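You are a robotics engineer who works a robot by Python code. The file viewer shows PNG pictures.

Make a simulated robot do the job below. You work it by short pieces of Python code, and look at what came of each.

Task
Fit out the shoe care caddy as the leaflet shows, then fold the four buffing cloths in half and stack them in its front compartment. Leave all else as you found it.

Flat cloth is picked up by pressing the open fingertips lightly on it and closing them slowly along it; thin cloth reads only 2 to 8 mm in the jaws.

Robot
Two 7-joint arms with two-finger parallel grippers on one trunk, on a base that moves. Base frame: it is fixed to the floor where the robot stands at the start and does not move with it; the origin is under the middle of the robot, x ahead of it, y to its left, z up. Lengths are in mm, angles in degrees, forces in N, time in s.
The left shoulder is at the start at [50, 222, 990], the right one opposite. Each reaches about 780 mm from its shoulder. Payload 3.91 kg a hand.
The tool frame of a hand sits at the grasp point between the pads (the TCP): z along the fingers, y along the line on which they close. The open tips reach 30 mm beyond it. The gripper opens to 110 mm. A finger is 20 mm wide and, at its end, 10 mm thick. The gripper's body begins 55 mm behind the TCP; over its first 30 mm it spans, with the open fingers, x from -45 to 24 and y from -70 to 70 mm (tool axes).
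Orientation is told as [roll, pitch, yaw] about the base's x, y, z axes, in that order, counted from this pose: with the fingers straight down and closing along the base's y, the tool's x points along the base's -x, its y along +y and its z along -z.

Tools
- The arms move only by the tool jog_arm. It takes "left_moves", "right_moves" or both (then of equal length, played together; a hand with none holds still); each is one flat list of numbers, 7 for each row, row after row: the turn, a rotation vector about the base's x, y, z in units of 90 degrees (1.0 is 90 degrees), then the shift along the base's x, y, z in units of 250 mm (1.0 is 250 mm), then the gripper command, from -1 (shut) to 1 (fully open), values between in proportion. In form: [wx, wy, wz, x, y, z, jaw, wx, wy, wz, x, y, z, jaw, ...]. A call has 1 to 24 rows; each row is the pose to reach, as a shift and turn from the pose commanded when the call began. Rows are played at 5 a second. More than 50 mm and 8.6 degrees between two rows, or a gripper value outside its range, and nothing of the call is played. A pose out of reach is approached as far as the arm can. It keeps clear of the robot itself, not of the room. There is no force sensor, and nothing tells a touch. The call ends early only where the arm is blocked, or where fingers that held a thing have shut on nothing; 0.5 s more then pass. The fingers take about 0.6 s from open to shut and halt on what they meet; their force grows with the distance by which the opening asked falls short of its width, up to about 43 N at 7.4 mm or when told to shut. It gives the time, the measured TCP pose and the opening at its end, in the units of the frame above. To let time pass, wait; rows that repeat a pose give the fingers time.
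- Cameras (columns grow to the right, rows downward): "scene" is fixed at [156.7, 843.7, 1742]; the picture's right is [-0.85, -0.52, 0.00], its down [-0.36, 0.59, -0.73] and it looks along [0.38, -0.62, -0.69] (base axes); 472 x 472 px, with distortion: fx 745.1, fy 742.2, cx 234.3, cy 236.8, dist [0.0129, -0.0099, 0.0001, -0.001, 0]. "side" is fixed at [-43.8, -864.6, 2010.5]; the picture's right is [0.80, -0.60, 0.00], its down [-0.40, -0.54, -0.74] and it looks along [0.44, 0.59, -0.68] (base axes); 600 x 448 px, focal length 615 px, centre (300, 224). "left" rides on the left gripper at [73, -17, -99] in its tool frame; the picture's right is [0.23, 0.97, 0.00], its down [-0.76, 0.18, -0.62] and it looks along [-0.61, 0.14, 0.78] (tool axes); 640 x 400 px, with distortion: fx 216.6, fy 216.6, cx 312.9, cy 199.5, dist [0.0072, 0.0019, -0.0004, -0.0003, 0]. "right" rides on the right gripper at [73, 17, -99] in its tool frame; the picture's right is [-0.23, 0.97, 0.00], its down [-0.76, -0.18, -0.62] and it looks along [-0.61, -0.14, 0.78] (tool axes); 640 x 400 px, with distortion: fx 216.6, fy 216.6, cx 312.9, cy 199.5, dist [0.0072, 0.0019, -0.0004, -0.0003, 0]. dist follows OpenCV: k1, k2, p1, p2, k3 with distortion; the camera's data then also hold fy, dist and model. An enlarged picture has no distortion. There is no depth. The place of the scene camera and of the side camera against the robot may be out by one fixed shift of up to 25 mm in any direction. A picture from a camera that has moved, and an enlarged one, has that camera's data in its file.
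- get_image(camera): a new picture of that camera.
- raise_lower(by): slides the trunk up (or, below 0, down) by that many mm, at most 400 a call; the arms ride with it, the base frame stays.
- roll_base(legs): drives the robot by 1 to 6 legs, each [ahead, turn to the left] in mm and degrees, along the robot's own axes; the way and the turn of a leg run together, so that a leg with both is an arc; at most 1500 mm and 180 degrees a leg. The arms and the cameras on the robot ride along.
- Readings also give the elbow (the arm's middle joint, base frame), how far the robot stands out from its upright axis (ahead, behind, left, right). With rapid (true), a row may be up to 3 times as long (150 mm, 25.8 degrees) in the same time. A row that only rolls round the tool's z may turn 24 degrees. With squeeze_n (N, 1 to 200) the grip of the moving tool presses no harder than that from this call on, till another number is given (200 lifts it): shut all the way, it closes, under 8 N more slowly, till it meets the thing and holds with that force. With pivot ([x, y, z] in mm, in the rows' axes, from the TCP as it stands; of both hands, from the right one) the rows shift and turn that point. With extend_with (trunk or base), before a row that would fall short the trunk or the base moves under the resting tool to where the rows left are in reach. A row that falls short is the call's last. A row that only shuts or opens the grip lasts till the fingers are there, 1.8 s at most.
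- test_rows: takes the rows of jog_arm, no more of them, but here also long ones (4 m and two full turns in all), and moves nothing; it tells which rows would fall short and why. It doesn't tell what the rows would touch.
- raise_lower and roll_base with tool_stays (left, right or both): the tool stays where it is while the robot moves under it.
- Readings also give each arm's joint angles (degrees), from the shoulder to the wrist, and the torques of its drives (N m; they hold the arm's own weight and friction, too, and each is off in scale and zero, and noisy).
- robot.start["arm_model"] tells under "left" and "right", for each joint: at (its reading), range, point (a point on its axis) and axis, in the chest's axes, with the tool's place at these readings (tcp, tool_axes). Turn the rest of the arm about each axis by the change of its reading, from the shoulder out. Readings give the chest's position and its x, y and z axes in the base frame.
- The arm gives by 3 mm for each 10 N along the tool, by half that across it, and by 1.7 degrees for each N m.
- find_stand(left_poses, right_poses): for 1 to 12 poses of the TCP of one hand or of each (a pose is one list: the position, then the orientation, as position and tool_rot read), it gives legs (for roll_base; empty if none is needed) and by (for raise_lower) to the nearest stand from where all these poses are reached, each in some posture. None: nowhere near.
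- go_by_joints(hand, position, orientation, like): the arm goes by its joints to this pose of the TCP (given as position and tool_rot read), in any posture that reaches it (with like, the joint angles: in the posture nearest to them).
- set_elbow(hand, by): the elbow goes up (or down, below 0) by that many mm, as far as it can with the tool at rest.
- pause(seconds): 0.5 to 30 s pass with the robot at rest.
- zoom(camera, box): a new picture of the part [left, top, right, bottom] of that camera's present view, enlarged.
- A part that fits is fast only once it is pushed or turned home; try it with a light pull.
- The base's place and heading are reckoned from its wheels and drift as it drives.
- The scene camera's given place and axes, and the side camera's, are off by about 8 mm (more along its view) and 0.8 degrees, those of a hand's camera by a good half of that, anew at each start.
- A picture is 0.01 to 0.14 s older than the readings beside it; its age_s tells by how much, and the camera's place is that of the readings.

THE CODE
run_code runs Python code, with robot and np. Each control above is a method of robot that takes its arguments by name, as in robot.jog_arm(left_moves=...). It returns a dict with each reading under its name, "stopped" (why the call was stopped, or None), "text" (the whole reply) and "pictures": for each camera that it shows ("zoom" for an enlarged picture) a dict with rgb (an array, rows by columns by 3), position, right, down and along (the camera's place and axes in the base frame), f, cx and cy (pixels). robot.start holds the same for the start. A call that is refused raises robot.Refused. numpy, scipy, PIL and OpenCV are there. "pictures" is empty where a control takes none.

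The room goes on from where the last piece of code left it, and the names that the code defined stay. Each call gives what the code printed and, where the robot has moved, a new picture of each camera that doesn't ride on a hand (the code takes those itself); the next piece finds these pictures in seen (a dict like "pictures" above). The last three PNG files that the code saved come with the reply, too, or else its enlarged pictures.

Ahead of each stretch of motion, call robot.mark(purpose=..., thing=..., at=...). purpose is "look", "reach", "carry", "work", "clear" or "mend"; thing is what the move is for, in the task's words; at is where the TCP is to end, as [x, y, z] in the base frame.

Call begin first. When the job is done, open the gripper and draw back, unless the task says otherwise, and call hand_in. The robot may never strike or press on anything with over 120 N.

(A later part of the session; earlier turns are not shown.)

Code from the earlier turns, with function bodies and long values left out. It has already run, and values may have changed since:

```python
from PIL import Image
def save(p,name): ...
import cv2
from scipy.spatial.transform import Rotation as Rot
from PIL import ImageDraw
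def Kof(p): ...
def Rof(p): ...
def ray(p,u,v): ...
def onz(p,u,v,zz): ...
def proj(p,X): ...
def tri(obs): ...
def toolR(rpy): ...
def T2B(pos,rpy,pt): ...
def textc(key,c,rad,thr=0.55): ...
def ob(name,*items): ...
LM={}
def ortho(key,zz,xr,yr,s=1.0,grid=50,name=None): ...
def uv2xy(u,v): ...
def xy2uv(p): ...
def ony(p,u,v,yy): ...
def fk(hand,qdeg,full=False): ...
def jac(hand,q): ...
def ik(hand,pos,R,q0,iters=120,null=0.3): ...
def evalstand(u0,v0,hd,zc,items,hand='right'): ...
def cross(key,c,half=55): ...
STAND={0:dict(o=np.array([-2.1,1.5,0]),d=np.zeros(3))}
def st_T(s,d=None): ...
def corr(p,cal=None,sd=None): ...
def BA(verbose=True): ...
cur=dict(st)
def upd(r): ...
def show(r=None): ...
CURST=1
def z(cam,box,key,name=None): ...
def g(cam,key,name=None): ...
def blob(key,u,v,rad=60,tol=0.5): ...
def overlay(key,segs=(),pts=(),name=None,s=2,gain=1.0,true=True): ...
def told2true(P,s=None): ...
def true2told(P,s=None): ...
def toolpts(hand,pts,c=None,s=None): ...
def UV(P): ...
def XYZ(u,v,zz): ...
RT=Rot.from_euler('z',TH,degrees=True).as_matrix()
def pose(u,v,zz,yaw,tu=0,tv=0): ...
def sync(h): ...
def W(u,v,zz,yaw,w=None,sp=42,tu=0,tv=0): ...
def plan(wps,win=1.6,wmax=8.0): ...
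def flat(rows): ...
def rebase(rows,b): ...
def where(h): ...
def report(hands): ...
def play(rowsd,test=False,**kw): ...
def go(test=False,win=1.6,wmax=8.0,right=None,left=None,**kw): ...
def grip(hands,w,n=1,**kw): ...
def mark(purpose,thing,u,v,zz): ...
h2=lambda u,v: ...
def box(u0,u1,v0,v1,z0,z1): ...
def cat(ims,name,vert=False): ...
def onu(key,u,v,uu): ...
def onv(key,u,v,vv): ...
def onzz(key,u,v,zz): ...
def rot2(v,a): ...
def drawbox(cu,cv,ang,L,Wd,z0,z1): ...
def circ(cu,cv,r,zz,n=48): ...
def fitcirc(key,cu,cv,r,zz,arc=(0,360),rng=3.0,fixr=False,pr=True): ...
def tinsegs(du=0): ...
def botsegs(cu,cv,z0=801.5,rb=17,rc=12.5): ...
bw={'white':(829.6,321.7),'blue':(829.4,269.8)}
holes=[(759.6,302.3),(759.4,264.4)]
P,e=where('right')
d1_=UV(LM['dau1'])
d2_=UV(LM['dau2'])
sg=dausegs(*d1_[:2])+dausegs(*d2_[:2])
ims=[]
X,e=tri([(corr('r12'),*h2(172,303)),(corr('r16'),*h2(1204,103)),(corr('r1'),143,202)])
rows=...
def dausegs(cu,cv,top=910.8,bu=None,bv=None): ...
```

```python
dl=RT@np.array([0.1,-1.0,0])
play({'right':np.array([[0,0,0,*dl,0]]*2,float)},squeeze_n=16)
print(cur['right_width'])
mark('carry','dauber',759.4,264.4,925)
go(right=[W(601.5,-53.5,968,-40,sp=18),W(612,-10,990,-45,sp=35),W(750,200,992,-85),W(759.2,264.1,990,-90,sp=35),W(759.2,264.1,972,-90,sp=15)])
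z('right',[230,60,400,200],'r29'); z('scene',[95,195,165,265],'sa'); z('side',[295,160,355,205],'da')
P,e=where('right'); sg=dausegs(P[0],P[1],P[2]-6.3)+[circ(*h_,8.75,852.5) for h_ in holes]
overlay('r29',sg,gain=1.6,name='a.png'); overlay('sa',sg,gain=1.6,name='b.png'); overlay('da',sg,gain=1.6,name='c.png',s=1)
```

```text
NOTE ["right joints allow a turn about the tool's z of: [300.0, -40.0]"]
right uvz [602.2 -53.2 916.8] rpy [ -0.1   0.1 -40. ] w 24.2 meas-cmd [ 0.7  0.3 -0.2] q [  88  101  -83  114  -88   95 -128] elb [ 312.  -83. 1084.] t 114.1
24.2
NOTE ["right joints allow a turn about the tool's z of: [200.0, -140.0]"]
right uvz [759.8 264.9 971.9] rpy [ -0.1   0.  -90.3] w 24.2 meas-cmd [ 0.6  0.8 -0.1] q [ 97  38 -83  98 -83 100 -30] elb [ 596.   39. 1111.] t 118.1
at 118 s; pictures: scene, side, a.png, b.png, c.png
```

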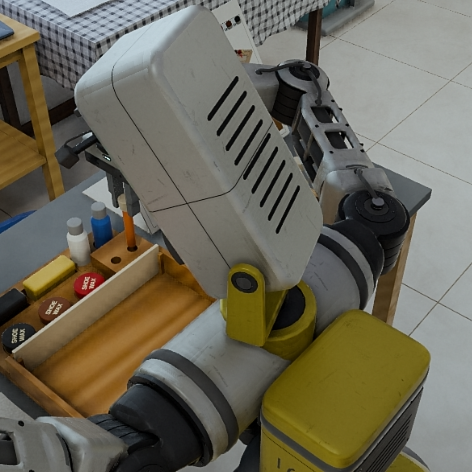

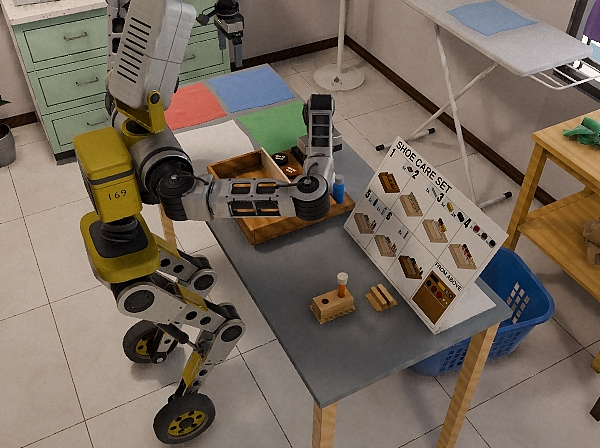

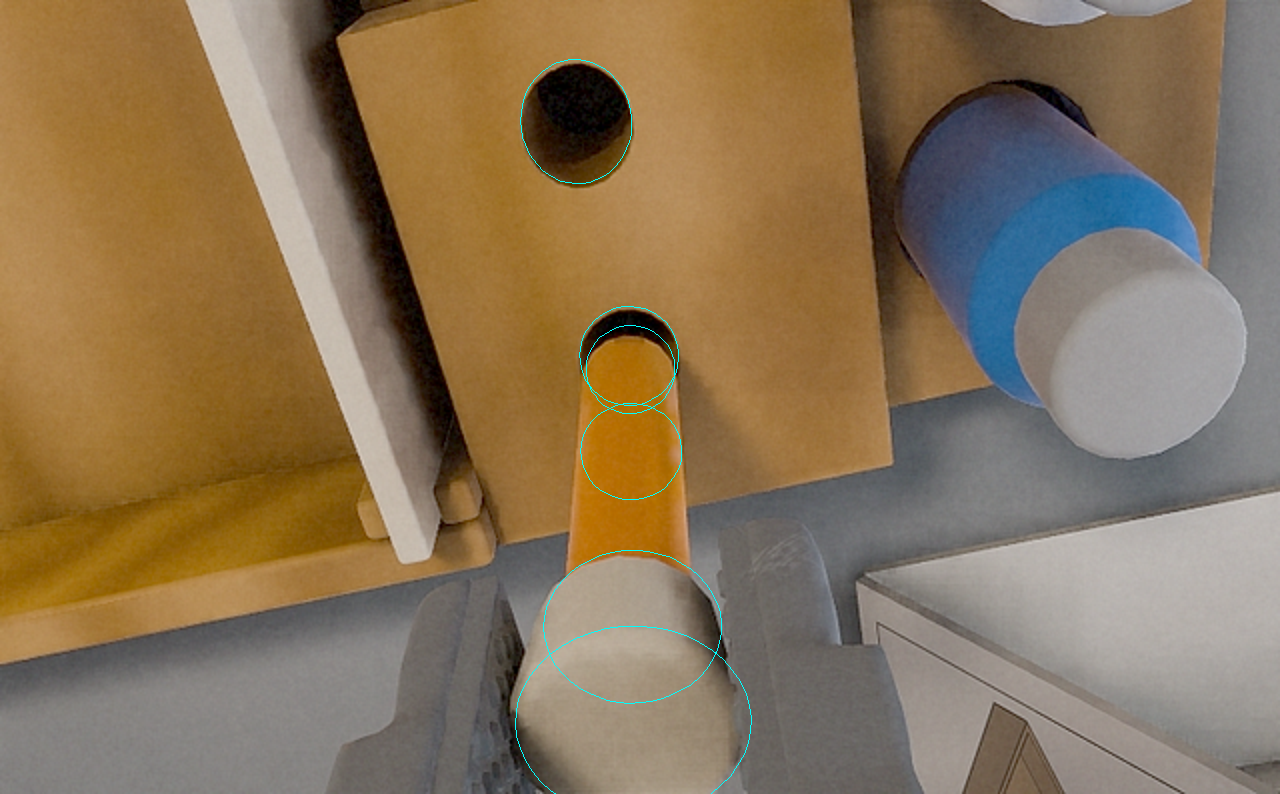

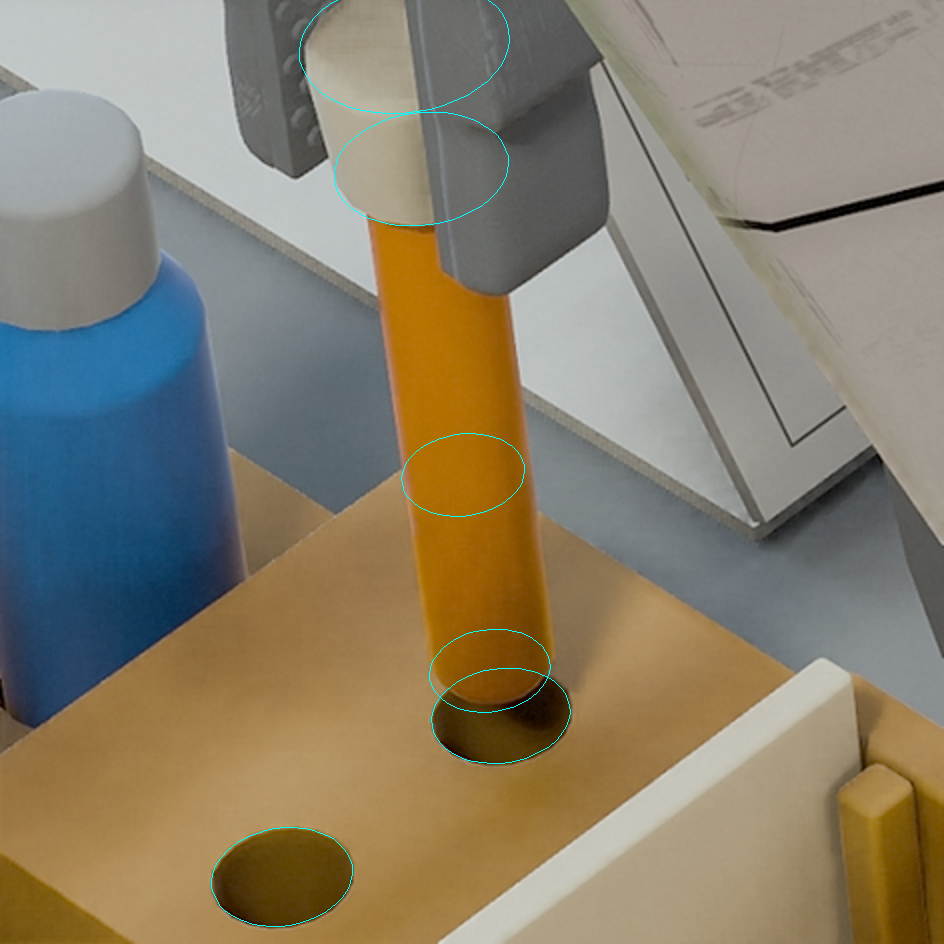

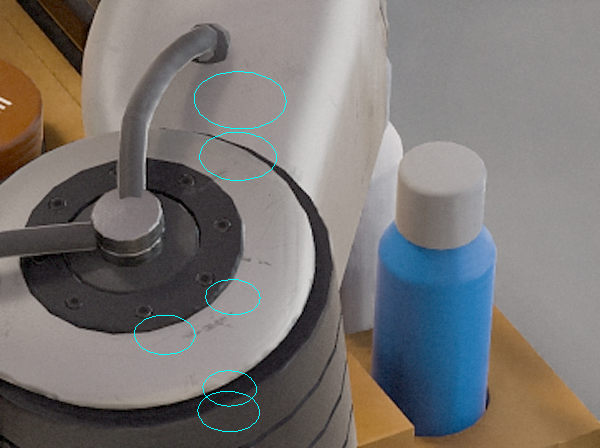

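```python
go(right=[W(759.0,263.6,969,-90,sp=4),W(759.0,263.6,955,-90,sp=7)],win=1.0)
assert abs(where('right')[0][2]-955)<1.2
z('scene',[95,195,165,265],'sa'); P,e=where('right'); overlay('sa',dausegs(P[0],P[1],P[2]-6.3),gain=1.6,name='b.png',s=1)
```

```text
NOTE ["right joints allow a turn about the tool's z of: [200.0, -140.0]"]
right uvz [759.6 263.9 955.2] rpy [ -0.1  -0.1 -90.2] w 24.2 meas-cmd [0.6 0.3 0.2] q [ 95  39 -84  99 -85  98 -30] elb [ 595.   37. 1103.] t 119.6
at 120 s; pictures: scene, side, sa.png, b.png
```

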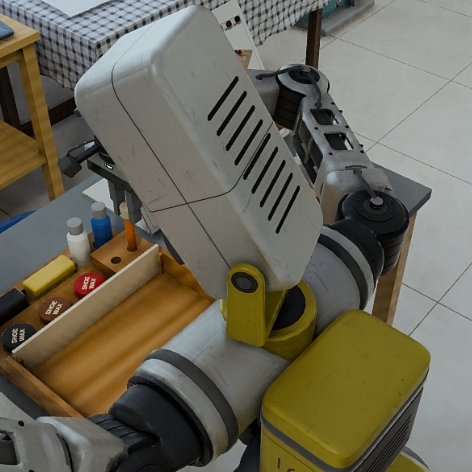

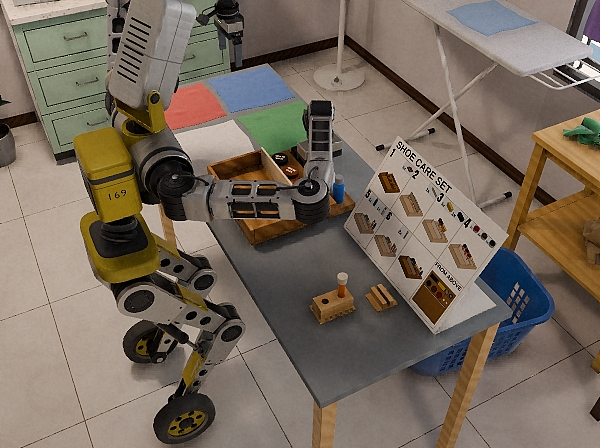

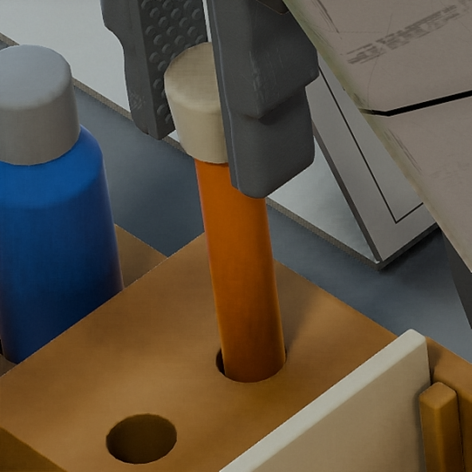

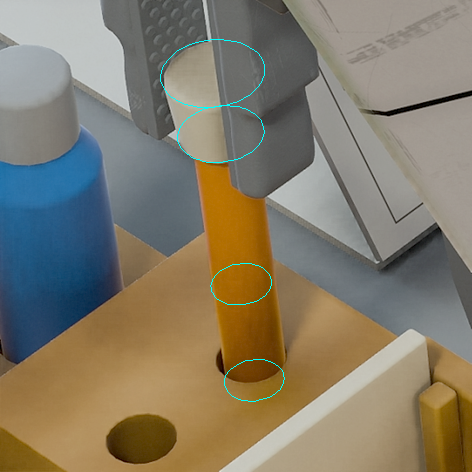

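```python
go(right=[W(759.1,264.0,930,-90,sp=14),W(759.1,264.0,922.5,-90,sp=6)],win=1.0)
zc=where('right')[0][2]; print(zc)
assert 922.8<zc<928
mark('clear','dauber',759,264,965)
grip('right',42)
mark('reach','dauber',646.2,-54.2,917)
go(right=[W(759,263,965,-90,sp=28),W(735,190,975,-90,44),W(650,-40,970,-90),W(646,-54.6,955,-90,sp=30),W(646,-54.6,917,-90,sp=20)])
z('right',[220,60,440,240],'r30'); z('scene',[50,180,160,290],'sa')
overlay('r30',dausegs(*d2_[:2]),gain=1.5,name='a.png',s=1)
fitcirc('r30',*d2_[:2],12.5,909.3,(-160,-20),fixr=True,rng=2); fitcirc('r30',*d2_[:2],10.5,889.8,(30,150),fixr=True,rng=2)
```

```text
NOTE ["right joints allow a turn about the tool's z of: [200.0, -140.0]"]
right uvz [759.3 264.8 923.7] rpy [ -0.1   0.  -90.2] w 24.2 meas-cmd [0.2 0.8 1.2] q [ 92  39 -86 100 -88  95 -30] elb [ 594.   35. 1088.] t 120.6
923.7
NOTE ["right joints allow a turn about the tool's z of: [200.0, -140.0]"]
right uvz [759.2 264.7 922.3] rpy [ -0.1   0.  -90.2] w 42.1 meas-cmd [ 0.1  0.7 -0.2] q [ 91  39 -86 100 -88  95 -30] elb [ 594.   35. 1088.] t 121.2
NOTE ["right joints allow a turn about the tool's z of: [250.0, -90.0]"]
right uvz [646.3 -54.7 916.6] rpy [ -0.1   0.  -90.2] w 42.1 meas-cmd [ 0.3 -0.1 -0.4] q [ 89  93 -84 106 -89  95 -77] elb [ 357.  -87. 1082.] t 124.4
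r30 circle [645.72 -54.58  12.5 ] z 909.3 med 0.06
r30 circle [645.67 -54.48  10.5 ] z 889.8 med 0.06
at 124 s; pictures: scene, side, r30.png, sa.png, a.png
```

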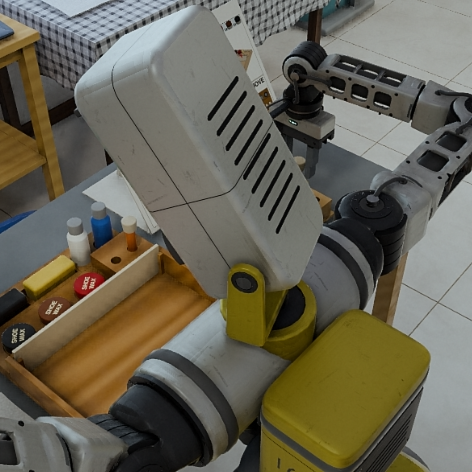

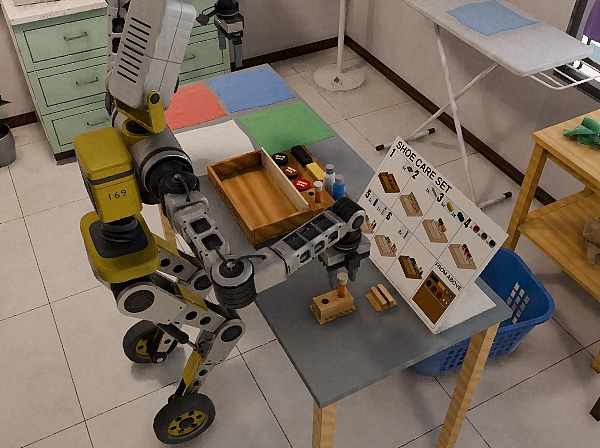

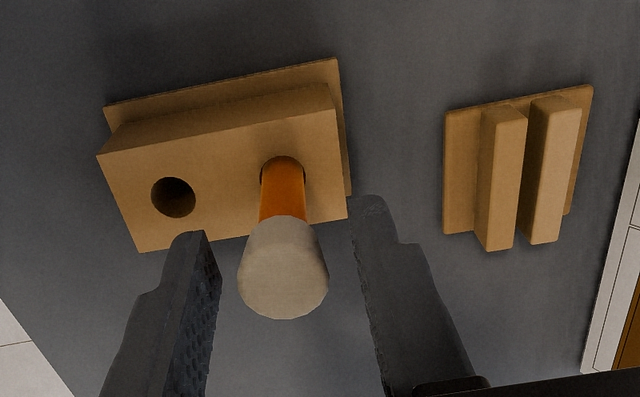

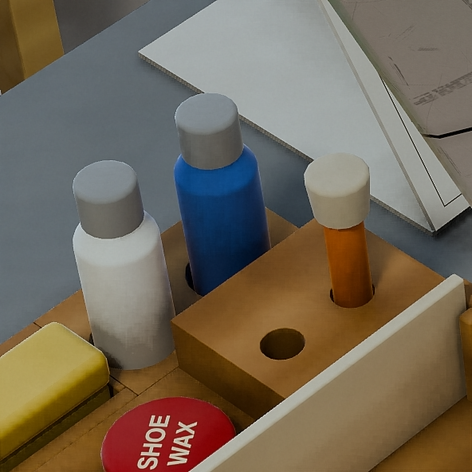

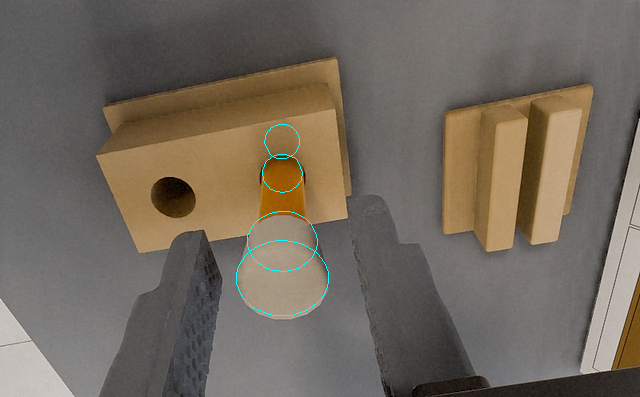

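```python
grip('right',0)
mark('carry','dauber',759.6,302.3,924)
go(right=[W(646,-54.6,968,-90,sp=18),W(655,0,995,-90,sp=35),W(705,280,1003,-90),W(757,302,1002,-90,sp=32),W(759.2,301.7,990,-90,sp=20),W(759.2,301.7,972,-90,sp=15)])
z('right',[230,60,400,200],'r31'); z('scene',[80,205,150,275],'sa')
P,e=where('right'); sg=dausegs(P[0],P[1],P[2]-6.3)+[circ(*h_,8.75,852.5) for h_ in holes]
overlay('r31',sg,gain=1.6,name='a.png'); overlay('sa',sg,gain=1.6,name='b.png')
```

```text
NOTE ["right joints allow a turn about the tool's z of: [250.0, -90.0]"]
right uvz [646.5 -54.6 916.9] rpy [ -0.1   0.  -90.2] w 24.2 meas-cmd [ 0.5  0.  -0.1] q [ 89  93 -84 106 -88  95 -77] elb [ 357.  -87. 1082.] t 126.3
NOTE ["right joints allow a turn about the tool's z of: [200.0, -140.0]"]
right uvz [760.  302.3 971.5] rpy [ -0.2   0.2 -90.3] w 24.2 meas-cmd [ 0.8  0.6 -0.5] q [ 96  32 -84  96 -83  99 -26] elb [ 612.   66. 1112.] t 130.1
at 130 s; pictures: scene, side, sa.png, a.png, b.png
```

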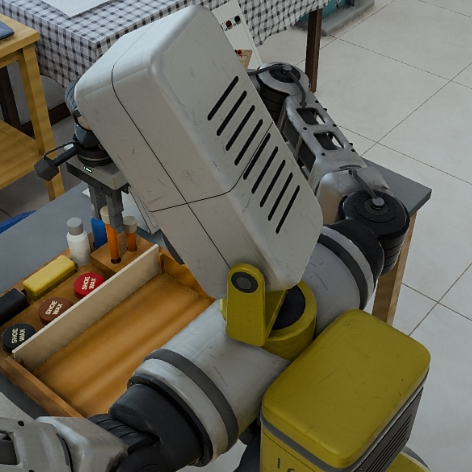

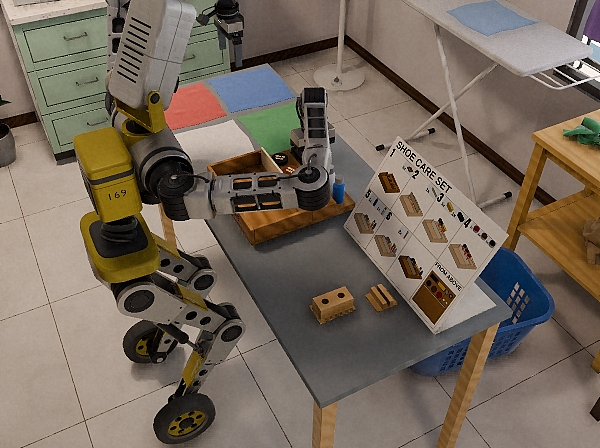

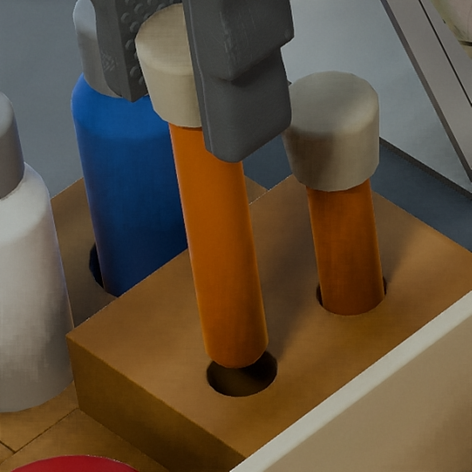

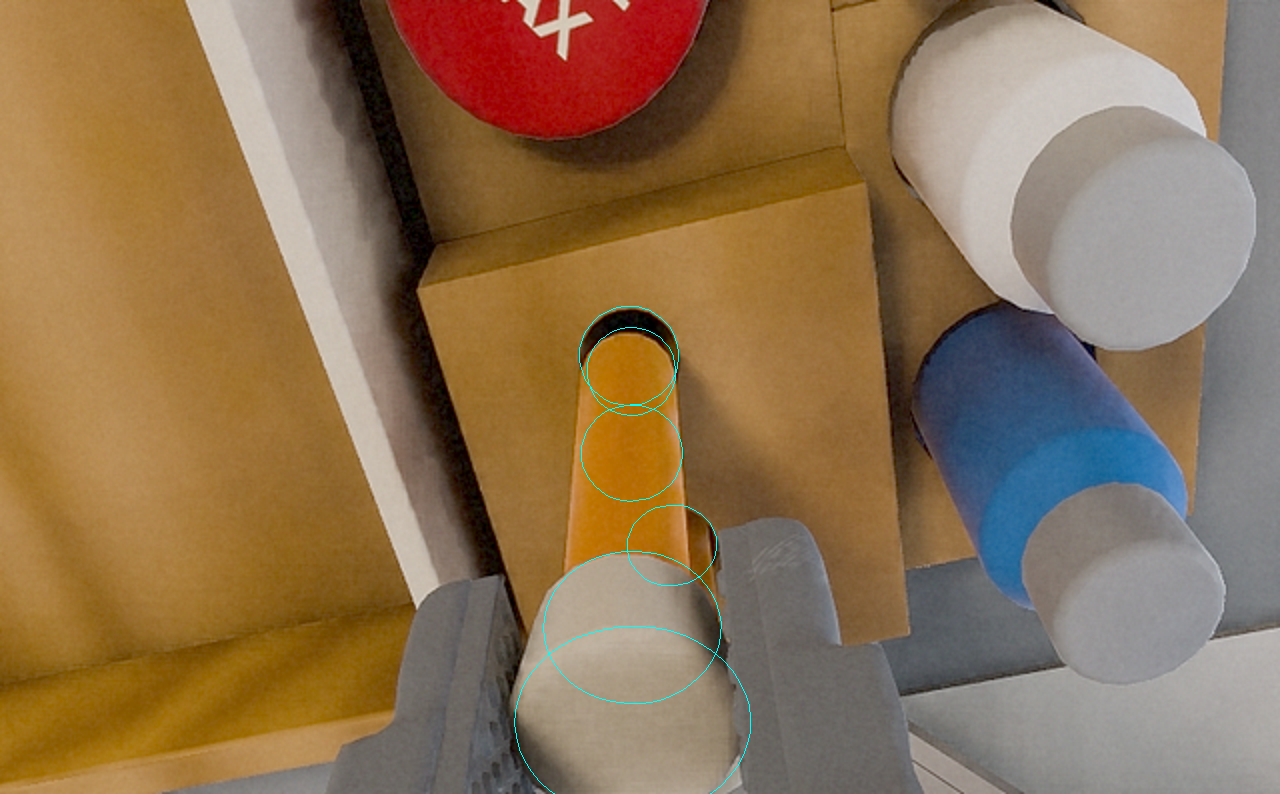

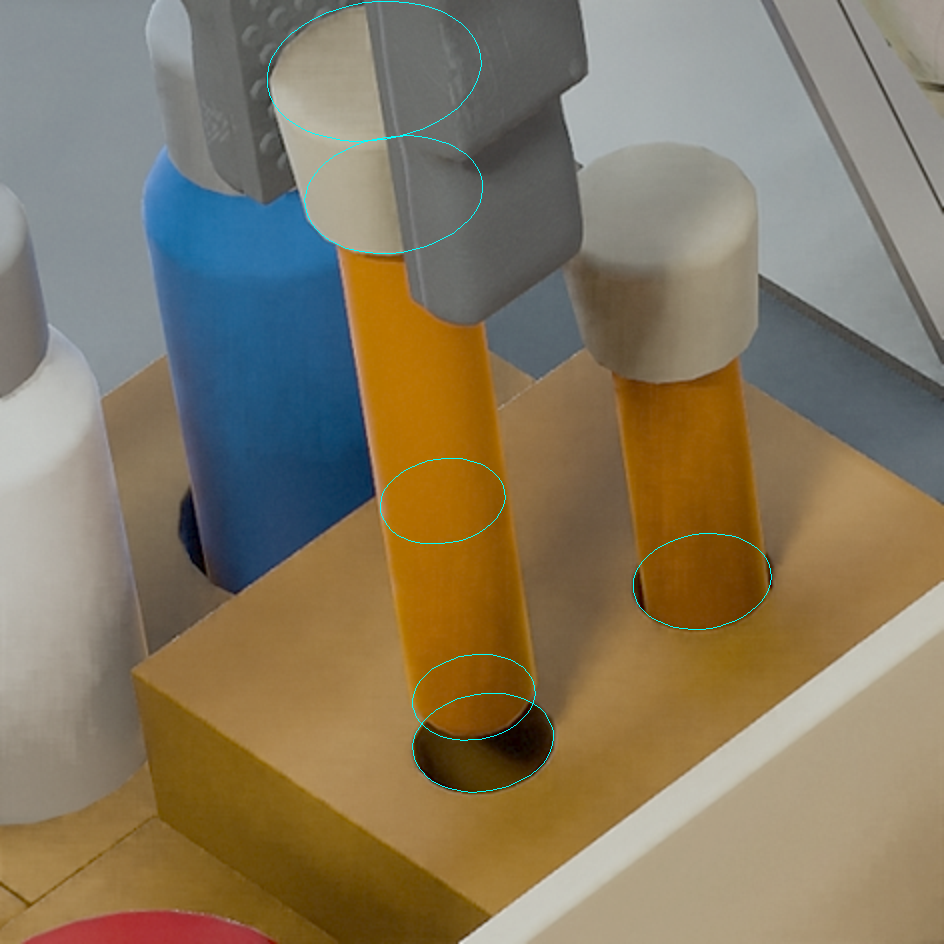

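```python
go(right=[W(759.2,301.6,956,-90,sp=7),W(759.2,301.6,930,-90,sp=13),W(759.2,301.6,922.5,-90,sp=6)],win=1.0)
zc=where('right')[0][2]; print(zc)
assert 922.3<zc<928
mark('clear','dauber',759,302,970)
grip('right',42)
z('left',[200,0,640,275],'lc'); z('side',[130,50,350,200],'dc2'); g('left','L2')
a=ortho('L2',802,(450,1200),(400,1150),1.0,100); b_=ortho('dc2',802,(450,1200),(400,1150),1.0,100)
def ortho_uv(key,zz,ur,vr,s=1.0,grid=50,gain=1.0):
    q=corr(key); us=np.arange(ur[1],ur[0],-1/s); vs=np.arange(vr[1],vr[0],-1/s); V,U=np.meshgrid(vs,us); xy=uv2xy(U.ravel(),V.ravel())
    P=np.stack([xy[0],xy[1],np.full(U.size,zz)],1); uv=proj(q,P).astype(np.float32).reshape(U.shape+(2,))
    uv[(((P-q['position'])@np.array(q['along']))<=0).reshape(U.shape)]=-10
    im=cv2.remap(np.clip(255*(np.asarray(q['rgb'])/255.)**(1/gain),0,255).astype(np.uint8),uv[...,0],uv[...,1],cv2.INTER_CUBIC); I=Image.fromarray(im); d=ImageDraw.Draw(I)
    if grid:
        for x in range(int(np.ceil(ur[0]/grid))*grid,int(ur[1])+1,grid):
            v=(ur[1]-x)*s; d.text((2,v-5),str(x),fill=(255,255,0))
            for y in range(int(np.ceil(vr[0]/grid))*grid,int(vr[1])+1,grid):
                u=(vr[1]-y)*s; d.line([u-2,v,u+2,v],fill=(0,255,255)); d.line([u,v-2,u,v+2],fill=(0,255,255))
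        for y in range(int(np.ceil(vr[0]/grid))*grid,int(vr[1])+1,grid): d.text(((vr[1]-y)*s-10,2),str(y),fill=(255,255,0))
    return I
cat([ortho_uv('L2',802,(440,1060),(520,1160),1.0),ortho_uv('dc2',802,(440,1060),(520,1160),1.0)],'a.png')
```

```text
NOTE ["right joints allow a turn about the tool's z of: [200.0, -140.0]"]
right uvz [759.3 302.2 923.9] rpy [ -0.1   0.1 -90.3] w 24.2 meas-cmd [0.1 0.6 1.4] q [ 92  33 -86  98 -88  95 -25] elb [ 612.   62. 1089.] t 131.7
923.9
NOTE ["right joints allow a turn about the tool's z of: [200.0, -140.0]"]
right uvz [759.2 302.2 922.6] rpy [ -0.1   0.1 -90.3] w 42.1 meas-cmd [0.  0.6 0.1] q [ 92  33 -86  98 -88  94 -25] elb [ 612.   62. 1089.] t 132.3
at 133 s; pictures: scene, side, dc2.png, L2.png, a.png
```

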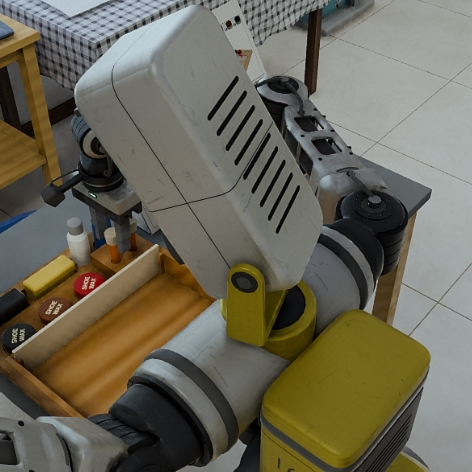

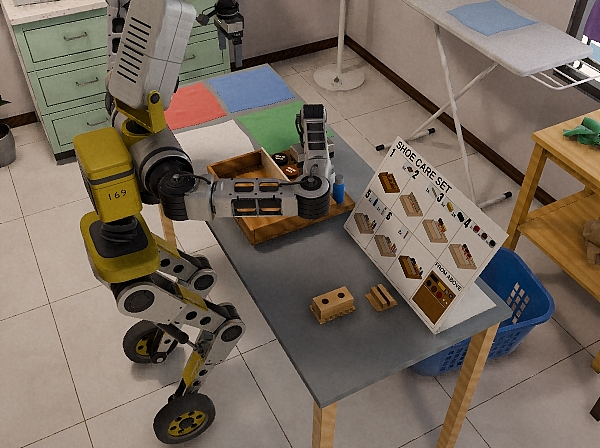

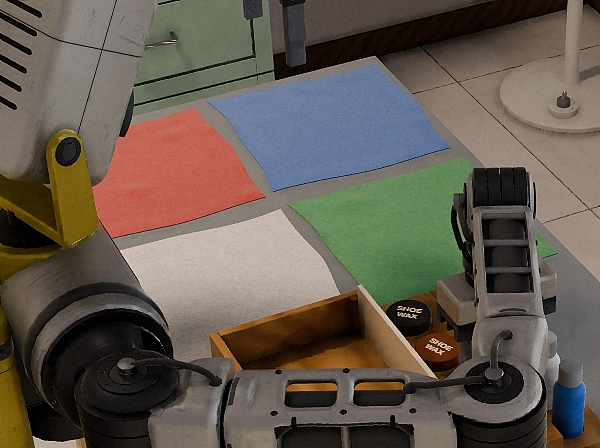

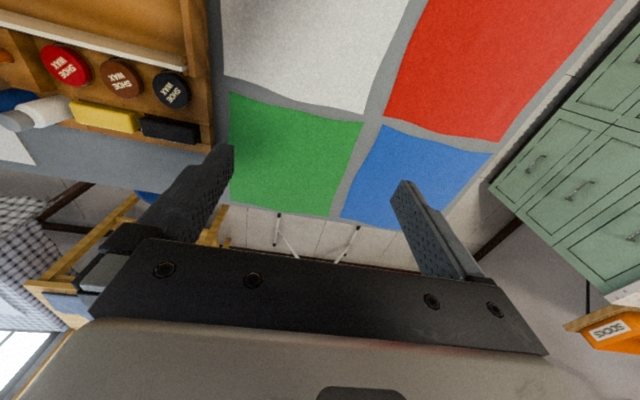

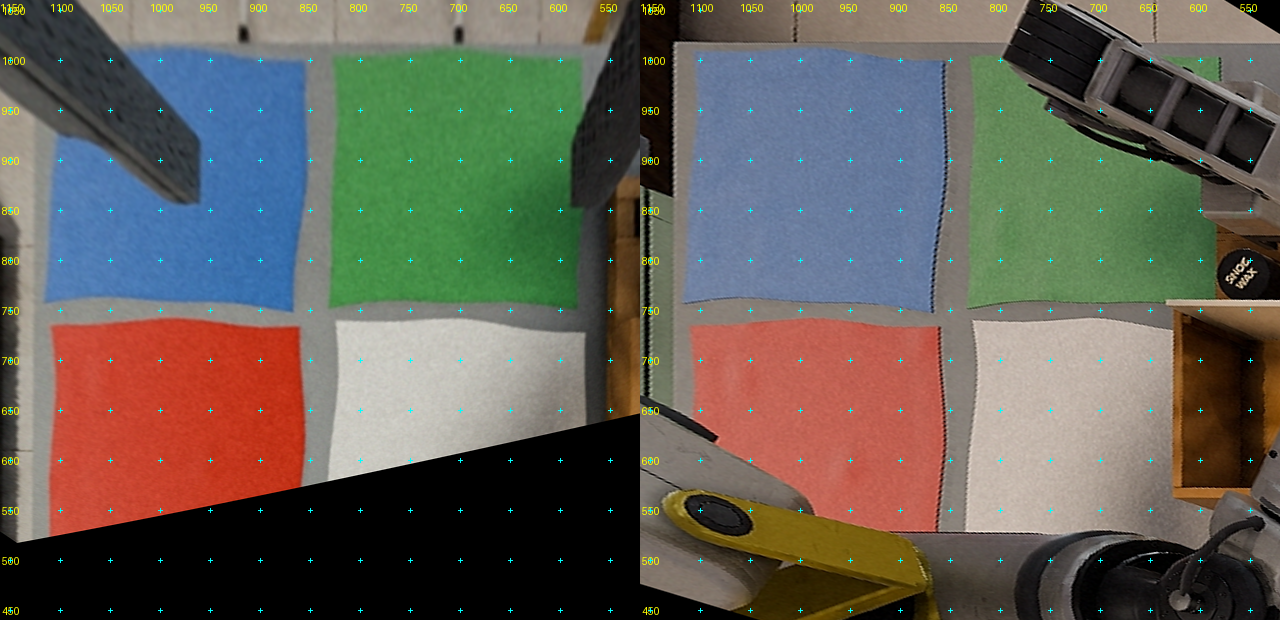

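```python
z('side',[60,190,260,340],'hip')
o=told2true([*cur['robot x, y, heading'][:2],0]); hh=np.radians(cur['robot x, y, heading'][2]+STAND[CURST]['d'][2]); Rb=Rot.from_euler('z',hh).as_matrix(); print('base uv',UV(o))
def onrob(key,u,v,yy):
    oo,r=ray(corr(key),u,v); oo=Rb.T@(oo-o); r=Rb.T@r; return oo+r*(yy-oo[1])/r[1]
def best(hand,pos,R,seeds):
    out=[]
    for s_ in seeds:
        q,err,mg,pts_=ik(hand,pos,R,s_,50); out.append((err>1,-mg.min(),err,q,mg,pts_))
    out.sort(key=lambda t:t[:2]); return out[0][2:]
# left arm in the ordinary branch
sol=[]
rng_=np.random.default_rng(0)
for i in range(14):
    s_=[100,40,rng_.choice([-90,90]),90,rng_.choice([-90,90]),rng_.choice([-90,90]),rng_.uniform(-150,150)]
    q,err,mg,pts_=ik('left',np.array([330.,150,60]),toolR([0,0,-90]),s_,60)
    if err<1: print(q.round(0),mg.min().round(0),pts_[3].round(0))
```

```text
base uv [309.39 421.62   0.  ]
[ 148.   39. -110.  107.  -44.   97.  152.] 18.0 [185. 395. 202.]
[ 139.   41.  -99.  107.  132. -102.  -23.] 13.0 [208. 402. 179.]
at 133 s; pictures: hip.png
```

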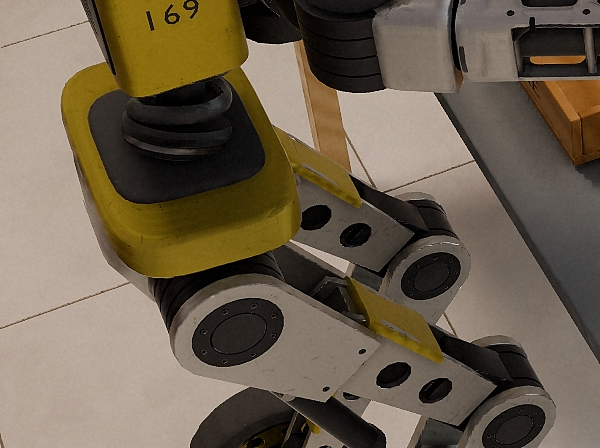

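```python
print('bellows base',onrob('hip',178,135,0),'hip axis',onrob('hip',238,333,-215),'knee',onrob('hip',514,425,-215),'cover edge',onrob('hip',295,230,-150))
QL=np.array([110,41,-95,100,100,-92,-30.]); QR=np.array([95,20,-90,90,-88,92,-25.])
def ev2(u0,v0,hd,zc,items):
    Rz=Rot.from_euler('z',-hd,degrees=True).as_matrix(); qs={'left':QL,'right':QR}
    for nm,u,v,zz in items:
        s_=f'{nm:9s}'
        for h,dv in(('left',95),('right',-95)):
            q,err,mg,P=ik(h,Rz@np.array([u-u0,v+dv-v0,zz-zc]),Rz@toolR([0,0,-90]),{'left':QL,'right':QR}[h],40)
            s_+=f' | {h[0]} e{err:3.0f} m{mg.min():3.0f} j{mg.argmin()+1} {q.round(0).astype(int)} wr{(P[5]+[0,0,zc]).round(0).astype(int)}'
        print(s_)
lay=[('hang',697,394.5,1005),('touch',697,394.5,950),('laid',580,394.5,850),('off',590,394.5,930)]
for s in[(330,600,0,1010),(320,590,-8,1010)]:
    print(s); ev2(*s,[('white',610,703,832),('whiteup',630,690,1005),('green',880,704,832),('greenup',850,690,1005)]+lay)
print('Q'); ev2(365,790,18,1010,[('red',612,985,832),('redup',640,975,990),('blue',882,983,832),('blueup',850,975,990)]); ev2(365,790,-42,1010,lay)
```

```text
bellows base [-81.26   0.   823.44] hip axis [ -97.98 -215.    782.32] knee [ 135.64 -215.    510.31] cover edge [ -21.97 -150.    810.67]
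(330, 600, 0, 1010)
white     | l e  0 m  3 j4 [ 104   62 -102  141   95  -85  -11] wr[ 280  198 1022] | r e  0 m 24 j4 [104  13 -99 120 -81  78  15] wr[ 280    8 1022]
whiteup   | l e  0 m 17 j6 [133  53 -98 123 127 -98 -19] wr[ 300  185 1195] | r e  0 m 27 j6 [129  17 -93 107 -52  88  -2] wr[ 300   -5 1195]
green     | l e  0 m 30 j6 [  98   31 -102   71   99  -85  -52] wr[ 550  199 1022] | r e  0 m 22 j2 [ 95  -1 -99  48 -80  87 -41] wr[ 550    9 1022]
greenup   | l e  0 m 17 j6 [ 122   28 -109   69  117  -98  -52] wr[ 520  185 1195] | r e  0 m 17 j6 [ 118    0 -105   49  -59   98  -43] wr[ 520   -5 1195]
hang      | l e  0 m 16 j2 [123  -7 -94  73 123 -93 -11] wr[ 367 -111 1195] | r e  0 m 10 j6 [ 136   64 -109  108  -64  105  -45] wr[ 367 -300 1195]
touch     | l e  0 m 17 j2 [117  -6 -95  79 117 -88  -7] wr[ 367 -111 1140] | r e  0 m 14 j6 [ 124   68 -104  114  -71  101  -44] wr[ 367 -300 1140]
laid      | l e  0 m 15 j2 [107  -8 -95 105 104 -79  20] wr[ 250 -111 1040] | r e  3 m  0 j4 [ 92  91 -83 144 -83  95 -36] wr[ 252 -302 1040]
off       | l e  0 m 17 j2 [119  -6 -91 100 118 -82  13] wr[ 260 -111 1120] | r e  0 m  7 j4 [112  85 -84 137 -68 107 -34] wr[ 260 -301 1120]
(320, 590, -8, 1010)
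white     | l e 12 m  0 j4 [102  77 -99 144  94 -89 -13] wr[ 267  251 1023] | r e  0 m 26 j2 [104   3 -98 111 -80  78   7] wr[ 285   58 1022]
whiteup   | l e  0 m 11 j6 [ 136   65  -99  127  127 -104  -16] wr[ 280  236 1195] | r e  0 m 28 j6 [129   7 -93  98 -52  87 -10] wr[ 306   48 1195]
green     | l e  0 m 29 j6 [  99   45 -102   78   97  -86  -50] wr[ 526  285 1022] | r e 59 m  0 j2 [ 91 -23 -90   9 -89  91 -61] wr[ 571   47 1022]
greenup   | l e  0 m 16 j6 [ 125   41 -111   76  115  -99  -50] wr[ 498  267 1195] | r e 48 m  0 j2 [112 -23 -93   6 -75 107 -63] wr[ 542   34 1202]
hang      | l e  0 m 23 j6 [123   5 -96  82 123 -92  -6] wr[ 387  -47 1195] | r e  0 m 16 j6 [ 131   49 -109  100  -62   99  -50] wr[ 414 -235 1195]
touch     | l e  0 m 28 j6 [117   6 -97  87 117 -87  -3] wr[ 387  -47 1140] | r e  0 m 20 j6 [ 122   52 -106  105  -69   95  -47] wr[ 414 -235 1140]
laid      | l e  0 m 25 j2 [107   2 -97 112 104 -78  25] wr[ 272  -63 1040] | r e  0 m  7 j4 [102  73 -96 137 -83  92 -34] wr[ 298 -251 1040]
off       | l e  0 m 27 j2 [118   4 -92 106 117 -82  18] wr[ 281  -62 1120] | r e  0 m 14 j4 [120  69 -98 130 -68  98 -36] wr[ 308 -250 1120]
Q
red       | l e  0 m 12 j4 [ 103   59 -102  132   95  -85  -36] wr[ 325  199 1022] | r e  0 m 23 j4 [104  10 -99 121 -81  78  37] wr[ 266   19 1022]
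redup     | l e  0 m 19 j6 [ 130   49 -102  116  121  -96  -42] wr[ 348  181 1180] | r e  0 m 29 j6 [127  17 -92 110 -53  86  20] wr[ 289    1 1180]
blue      | l e  0 m 28 j6 [  96   14 -100   53   99  -87  -70] wr[ 581  114 1022] | r e  0 m 31 j6 [  98   16 -101   72  -80   84  -18] wr[ 522  -67 1022]
blueup    | l e  0 m 18 j6 [ 116   15 -106   56  116  -97  -69] wr[ 548  116 1180] | r e  0 m 22 j6 [ 121   16 -106   72  -60   93  -19] wr[ 489  -64 1180]
hang      | l e  0 m 21 j6 [ 122    9 -101   74  122  -94   15] wr[ 448   -1 1195] | r e  0 m 14 j6 [ 115   11 -108   41  -64  101 -103] wr[ 575 -142 1195]
touch     | l e  0 m 26 j6 [ 116   10 -100   80  116  -89   19] wr[ 448   -1 1140] | r e  0 m 20 j6 [ 110   16 -105   51  -69   95  -99] wr[ 575 -142 1140]
laid      | l e  0 m 24 j2 [104   1 -99  92 104 -81  42] wr[ 361  -79 1040] | r e  0 m 28 j6 [ 102   44 -102   91  -81   87  -86] wr[ 488 -221 1040]
off       | l e  0 m 25 j2 [115   2 -96  88 115 -86  36] wr[ 368  -73 1120] | r e  0 m 23 j6 [ 114   40 -106   85  -72   92  -89] wr[ 495 -214 1120]
at 133 s; pictures: none, as the robot has not moved
```

```python
mark('clear','dauber',720,320,1055)
go(right=[W(759,302,975,-90,sp=28),W(720,320,1055,-90,46)])
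g('right','R10'); z('right',[60,0,600,240],'r32'); z('scene',[0,180,240,420],'sdone')
```

```text
NOTE ["right joints allow a turn about the tool's z of: [220.0, -150.0]"]
right uvz [ 720.   320.6 1055. ] rpy [  0.    0.2 -90.3] w 45.3 meas-cmd [0.  0.6 0. ] q [110  31 -84  98 -70 103 -20] elb [ 602.   74. 1174.] t 134.5
at 135 s; pictures: scene, side, R10.png, r32.png, sdone.png
```

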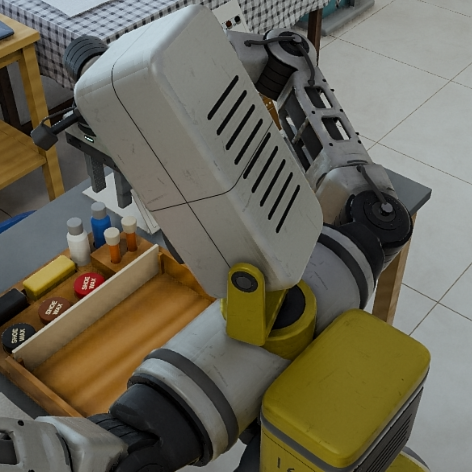

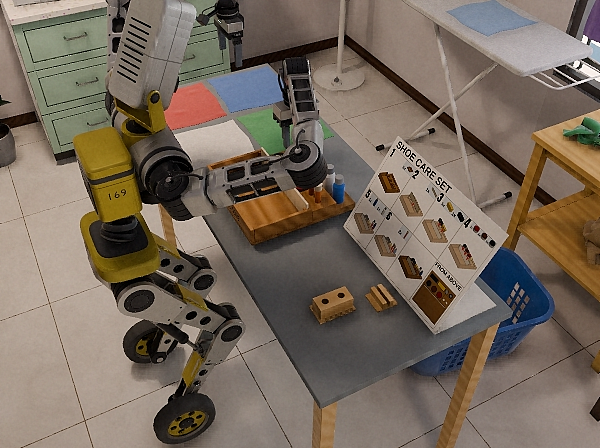

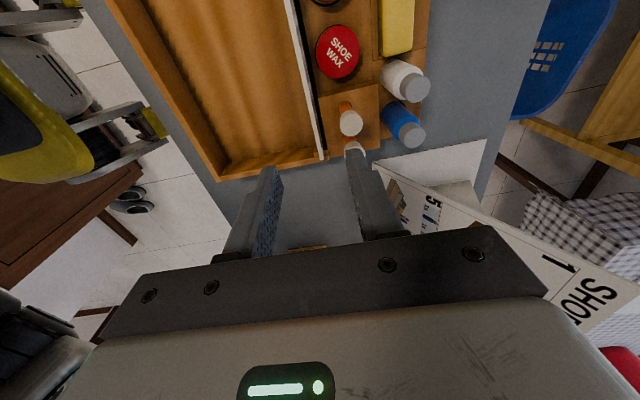

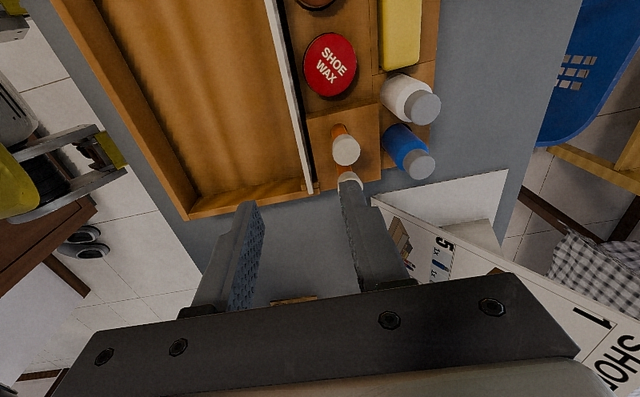

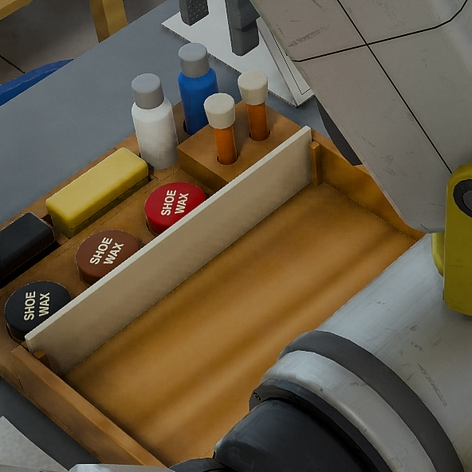

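```python
mark('reach','white buffing cloth',610,608,832)
r=upd(robot.raise_lower(by=-85)); show(r)
r=upd(robot.roll_base(legs=[[0,88.6],[178.5,0],[0,-88.2]])); print(r['text'])
def newstand():
    global CURST
    R_,t_=st_T(CURST); o=np.array([*cur['robot x, y, heading'][:2],0]); ot=R_@o+t_; d=np.array([*(ot-o)[:2],STAND[CURST]['d'][2]])
    CURST+=1; STAND[CURST]=dict(o=o,d=d)
    for h in('left','right'): sync(h)
newstand(); report(['left','right'])
g('right','R11'); g('left','L3')
```

```text
stopped None; clock 136.1; left_position [809.3, 625.7, 1035.7]; left_tool_rot [0.0, 0.0, -9.2]; left_width 109.9; left_joint angles [-19.4, 134.6, 35.0, 94.4, 132.2, -93.6, 27.2]; left_elbow [570.0, 784.0, 1194.0]; right_position [756.5, 221.9, 970.7]; right_tool_rot [0.0, 0.2, -99.0]; right_width 45.3; right_joint angles [110.3, 30.5, -84.4, 97.7, -70.0, 102.8, -19.8]; right_elbow [606.0, -14.0, 1089.0]; robot x, y, heading [365.6, 383.8, -9.1]; chest position [366.6, 384.9, 994.9]; 
clock: 142.2
left_position: [638.8, 809.1, 1034.3]
left_tool_rot: [0.0, 0.1, 19.6]
left_width: 109.9
left_joint angles: [-19.4, 134.5, 34.9, 94.7, 132.1, -93.4, 27.3]
left_joint torques: [8.91, 4.26, 3.33, -3.98, 0.0, 0.0, 0.03]
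left_elbow: [353.0, 833.0, 1194.0]
right_position: [786.9, 429.4, 970.2]
right_tool_rot: [-0.4, 0.0, -69.8]
right_width: 45.3
right_joint angles: [110.2, 30.3, -84.4, 97.4, -69.8, 103.1, -20.3]
right_joint torques: [11.08, 1.43, 5.33, -2.31, 0.24, -0.11, -0.07]
right_elbow: [768.0, 151.0, 1089.0]
trunk travel left (down, up): [-237.0, 246.0]
robot x, y, heading: [366.9, 384.6, 19.7]
stands out: [470.0, 290.0, 500.0, 420.0]
chest position: [366.7, 384.9, 995.0]
chest axes: [[0.9419, 0.336, 0.0], [-0.336, 0.9419, 0.0], [0.0, 0.0, 1.0]]
stopped in leg 1: the robot was blocked (the scanner: something stands in the base's way); the commanded pose is now the measured one
left uvz [ 515.4  883.2 1034.3] rpy [-0.   0.1 28.3] w 109.9 meas-cmd [0. 0. 0.] q [-19 134  35  95 132 -93  27] elb [ 228.  876. 1194.] t 142.2
right uvz [719.  530.2 970.2] rpy [ -0.4   0.  -61.1] w 45.3 meas-cmd [0. 0. 0.] q [110  30 -84  97 -70 103 -20] elb [ 738.  262. 1089.] t 142.2
at 142 s; pictures: scene, side, R11.png, L3.png
```

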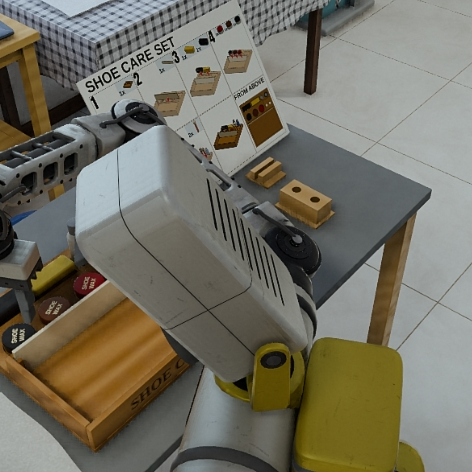

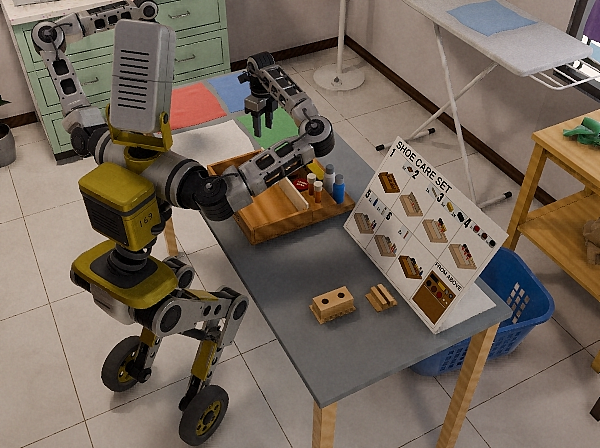

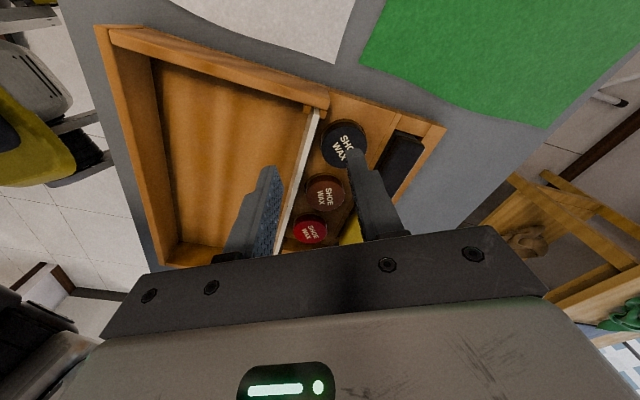

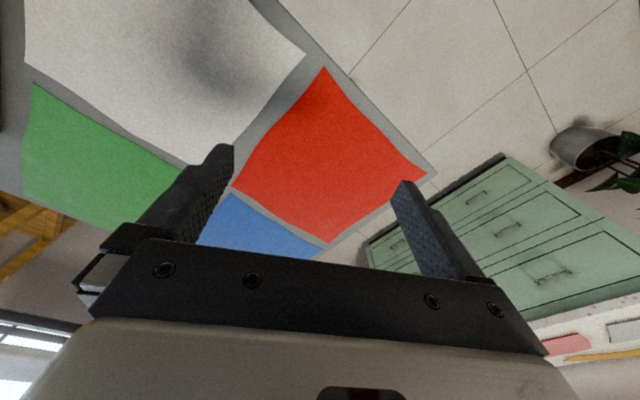

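```python
z('side',[60,160,300,345],'hip2'); z('scene',[100,250,330,472],'hip3')
o=told2true([*cur['robot x, y, heading'][:2],0]); hh=np.radians(cur['robot x, y, heading'][2]+STAND[CURST]['d'][2]); Rb=Rot.from_euler('z',hh).as_matrix(); print('base uv',UV(o),np.degrees(hh)+8.4)
sg=[[XYZ(469,100,zz),XYZ(469,700,zz)] for zz in(801,778)]
sg+=[[o+Rb@np.array([x,-215,zz]) for zz in (400,900)] for x in(-100,0,100,200)]+[[o+Rb@np.array([x,-215,zz]) for x in (-100,200)] for zz in(400,500,600,700,800,900)]
overlay('hip2',sg,name='a.png',gain=1.3)
```

```text
base uv [310.56 422.61   0.  ] 28.371021979428996
at 142 s; pictures: hip2.png, hip3.png, a.png
```

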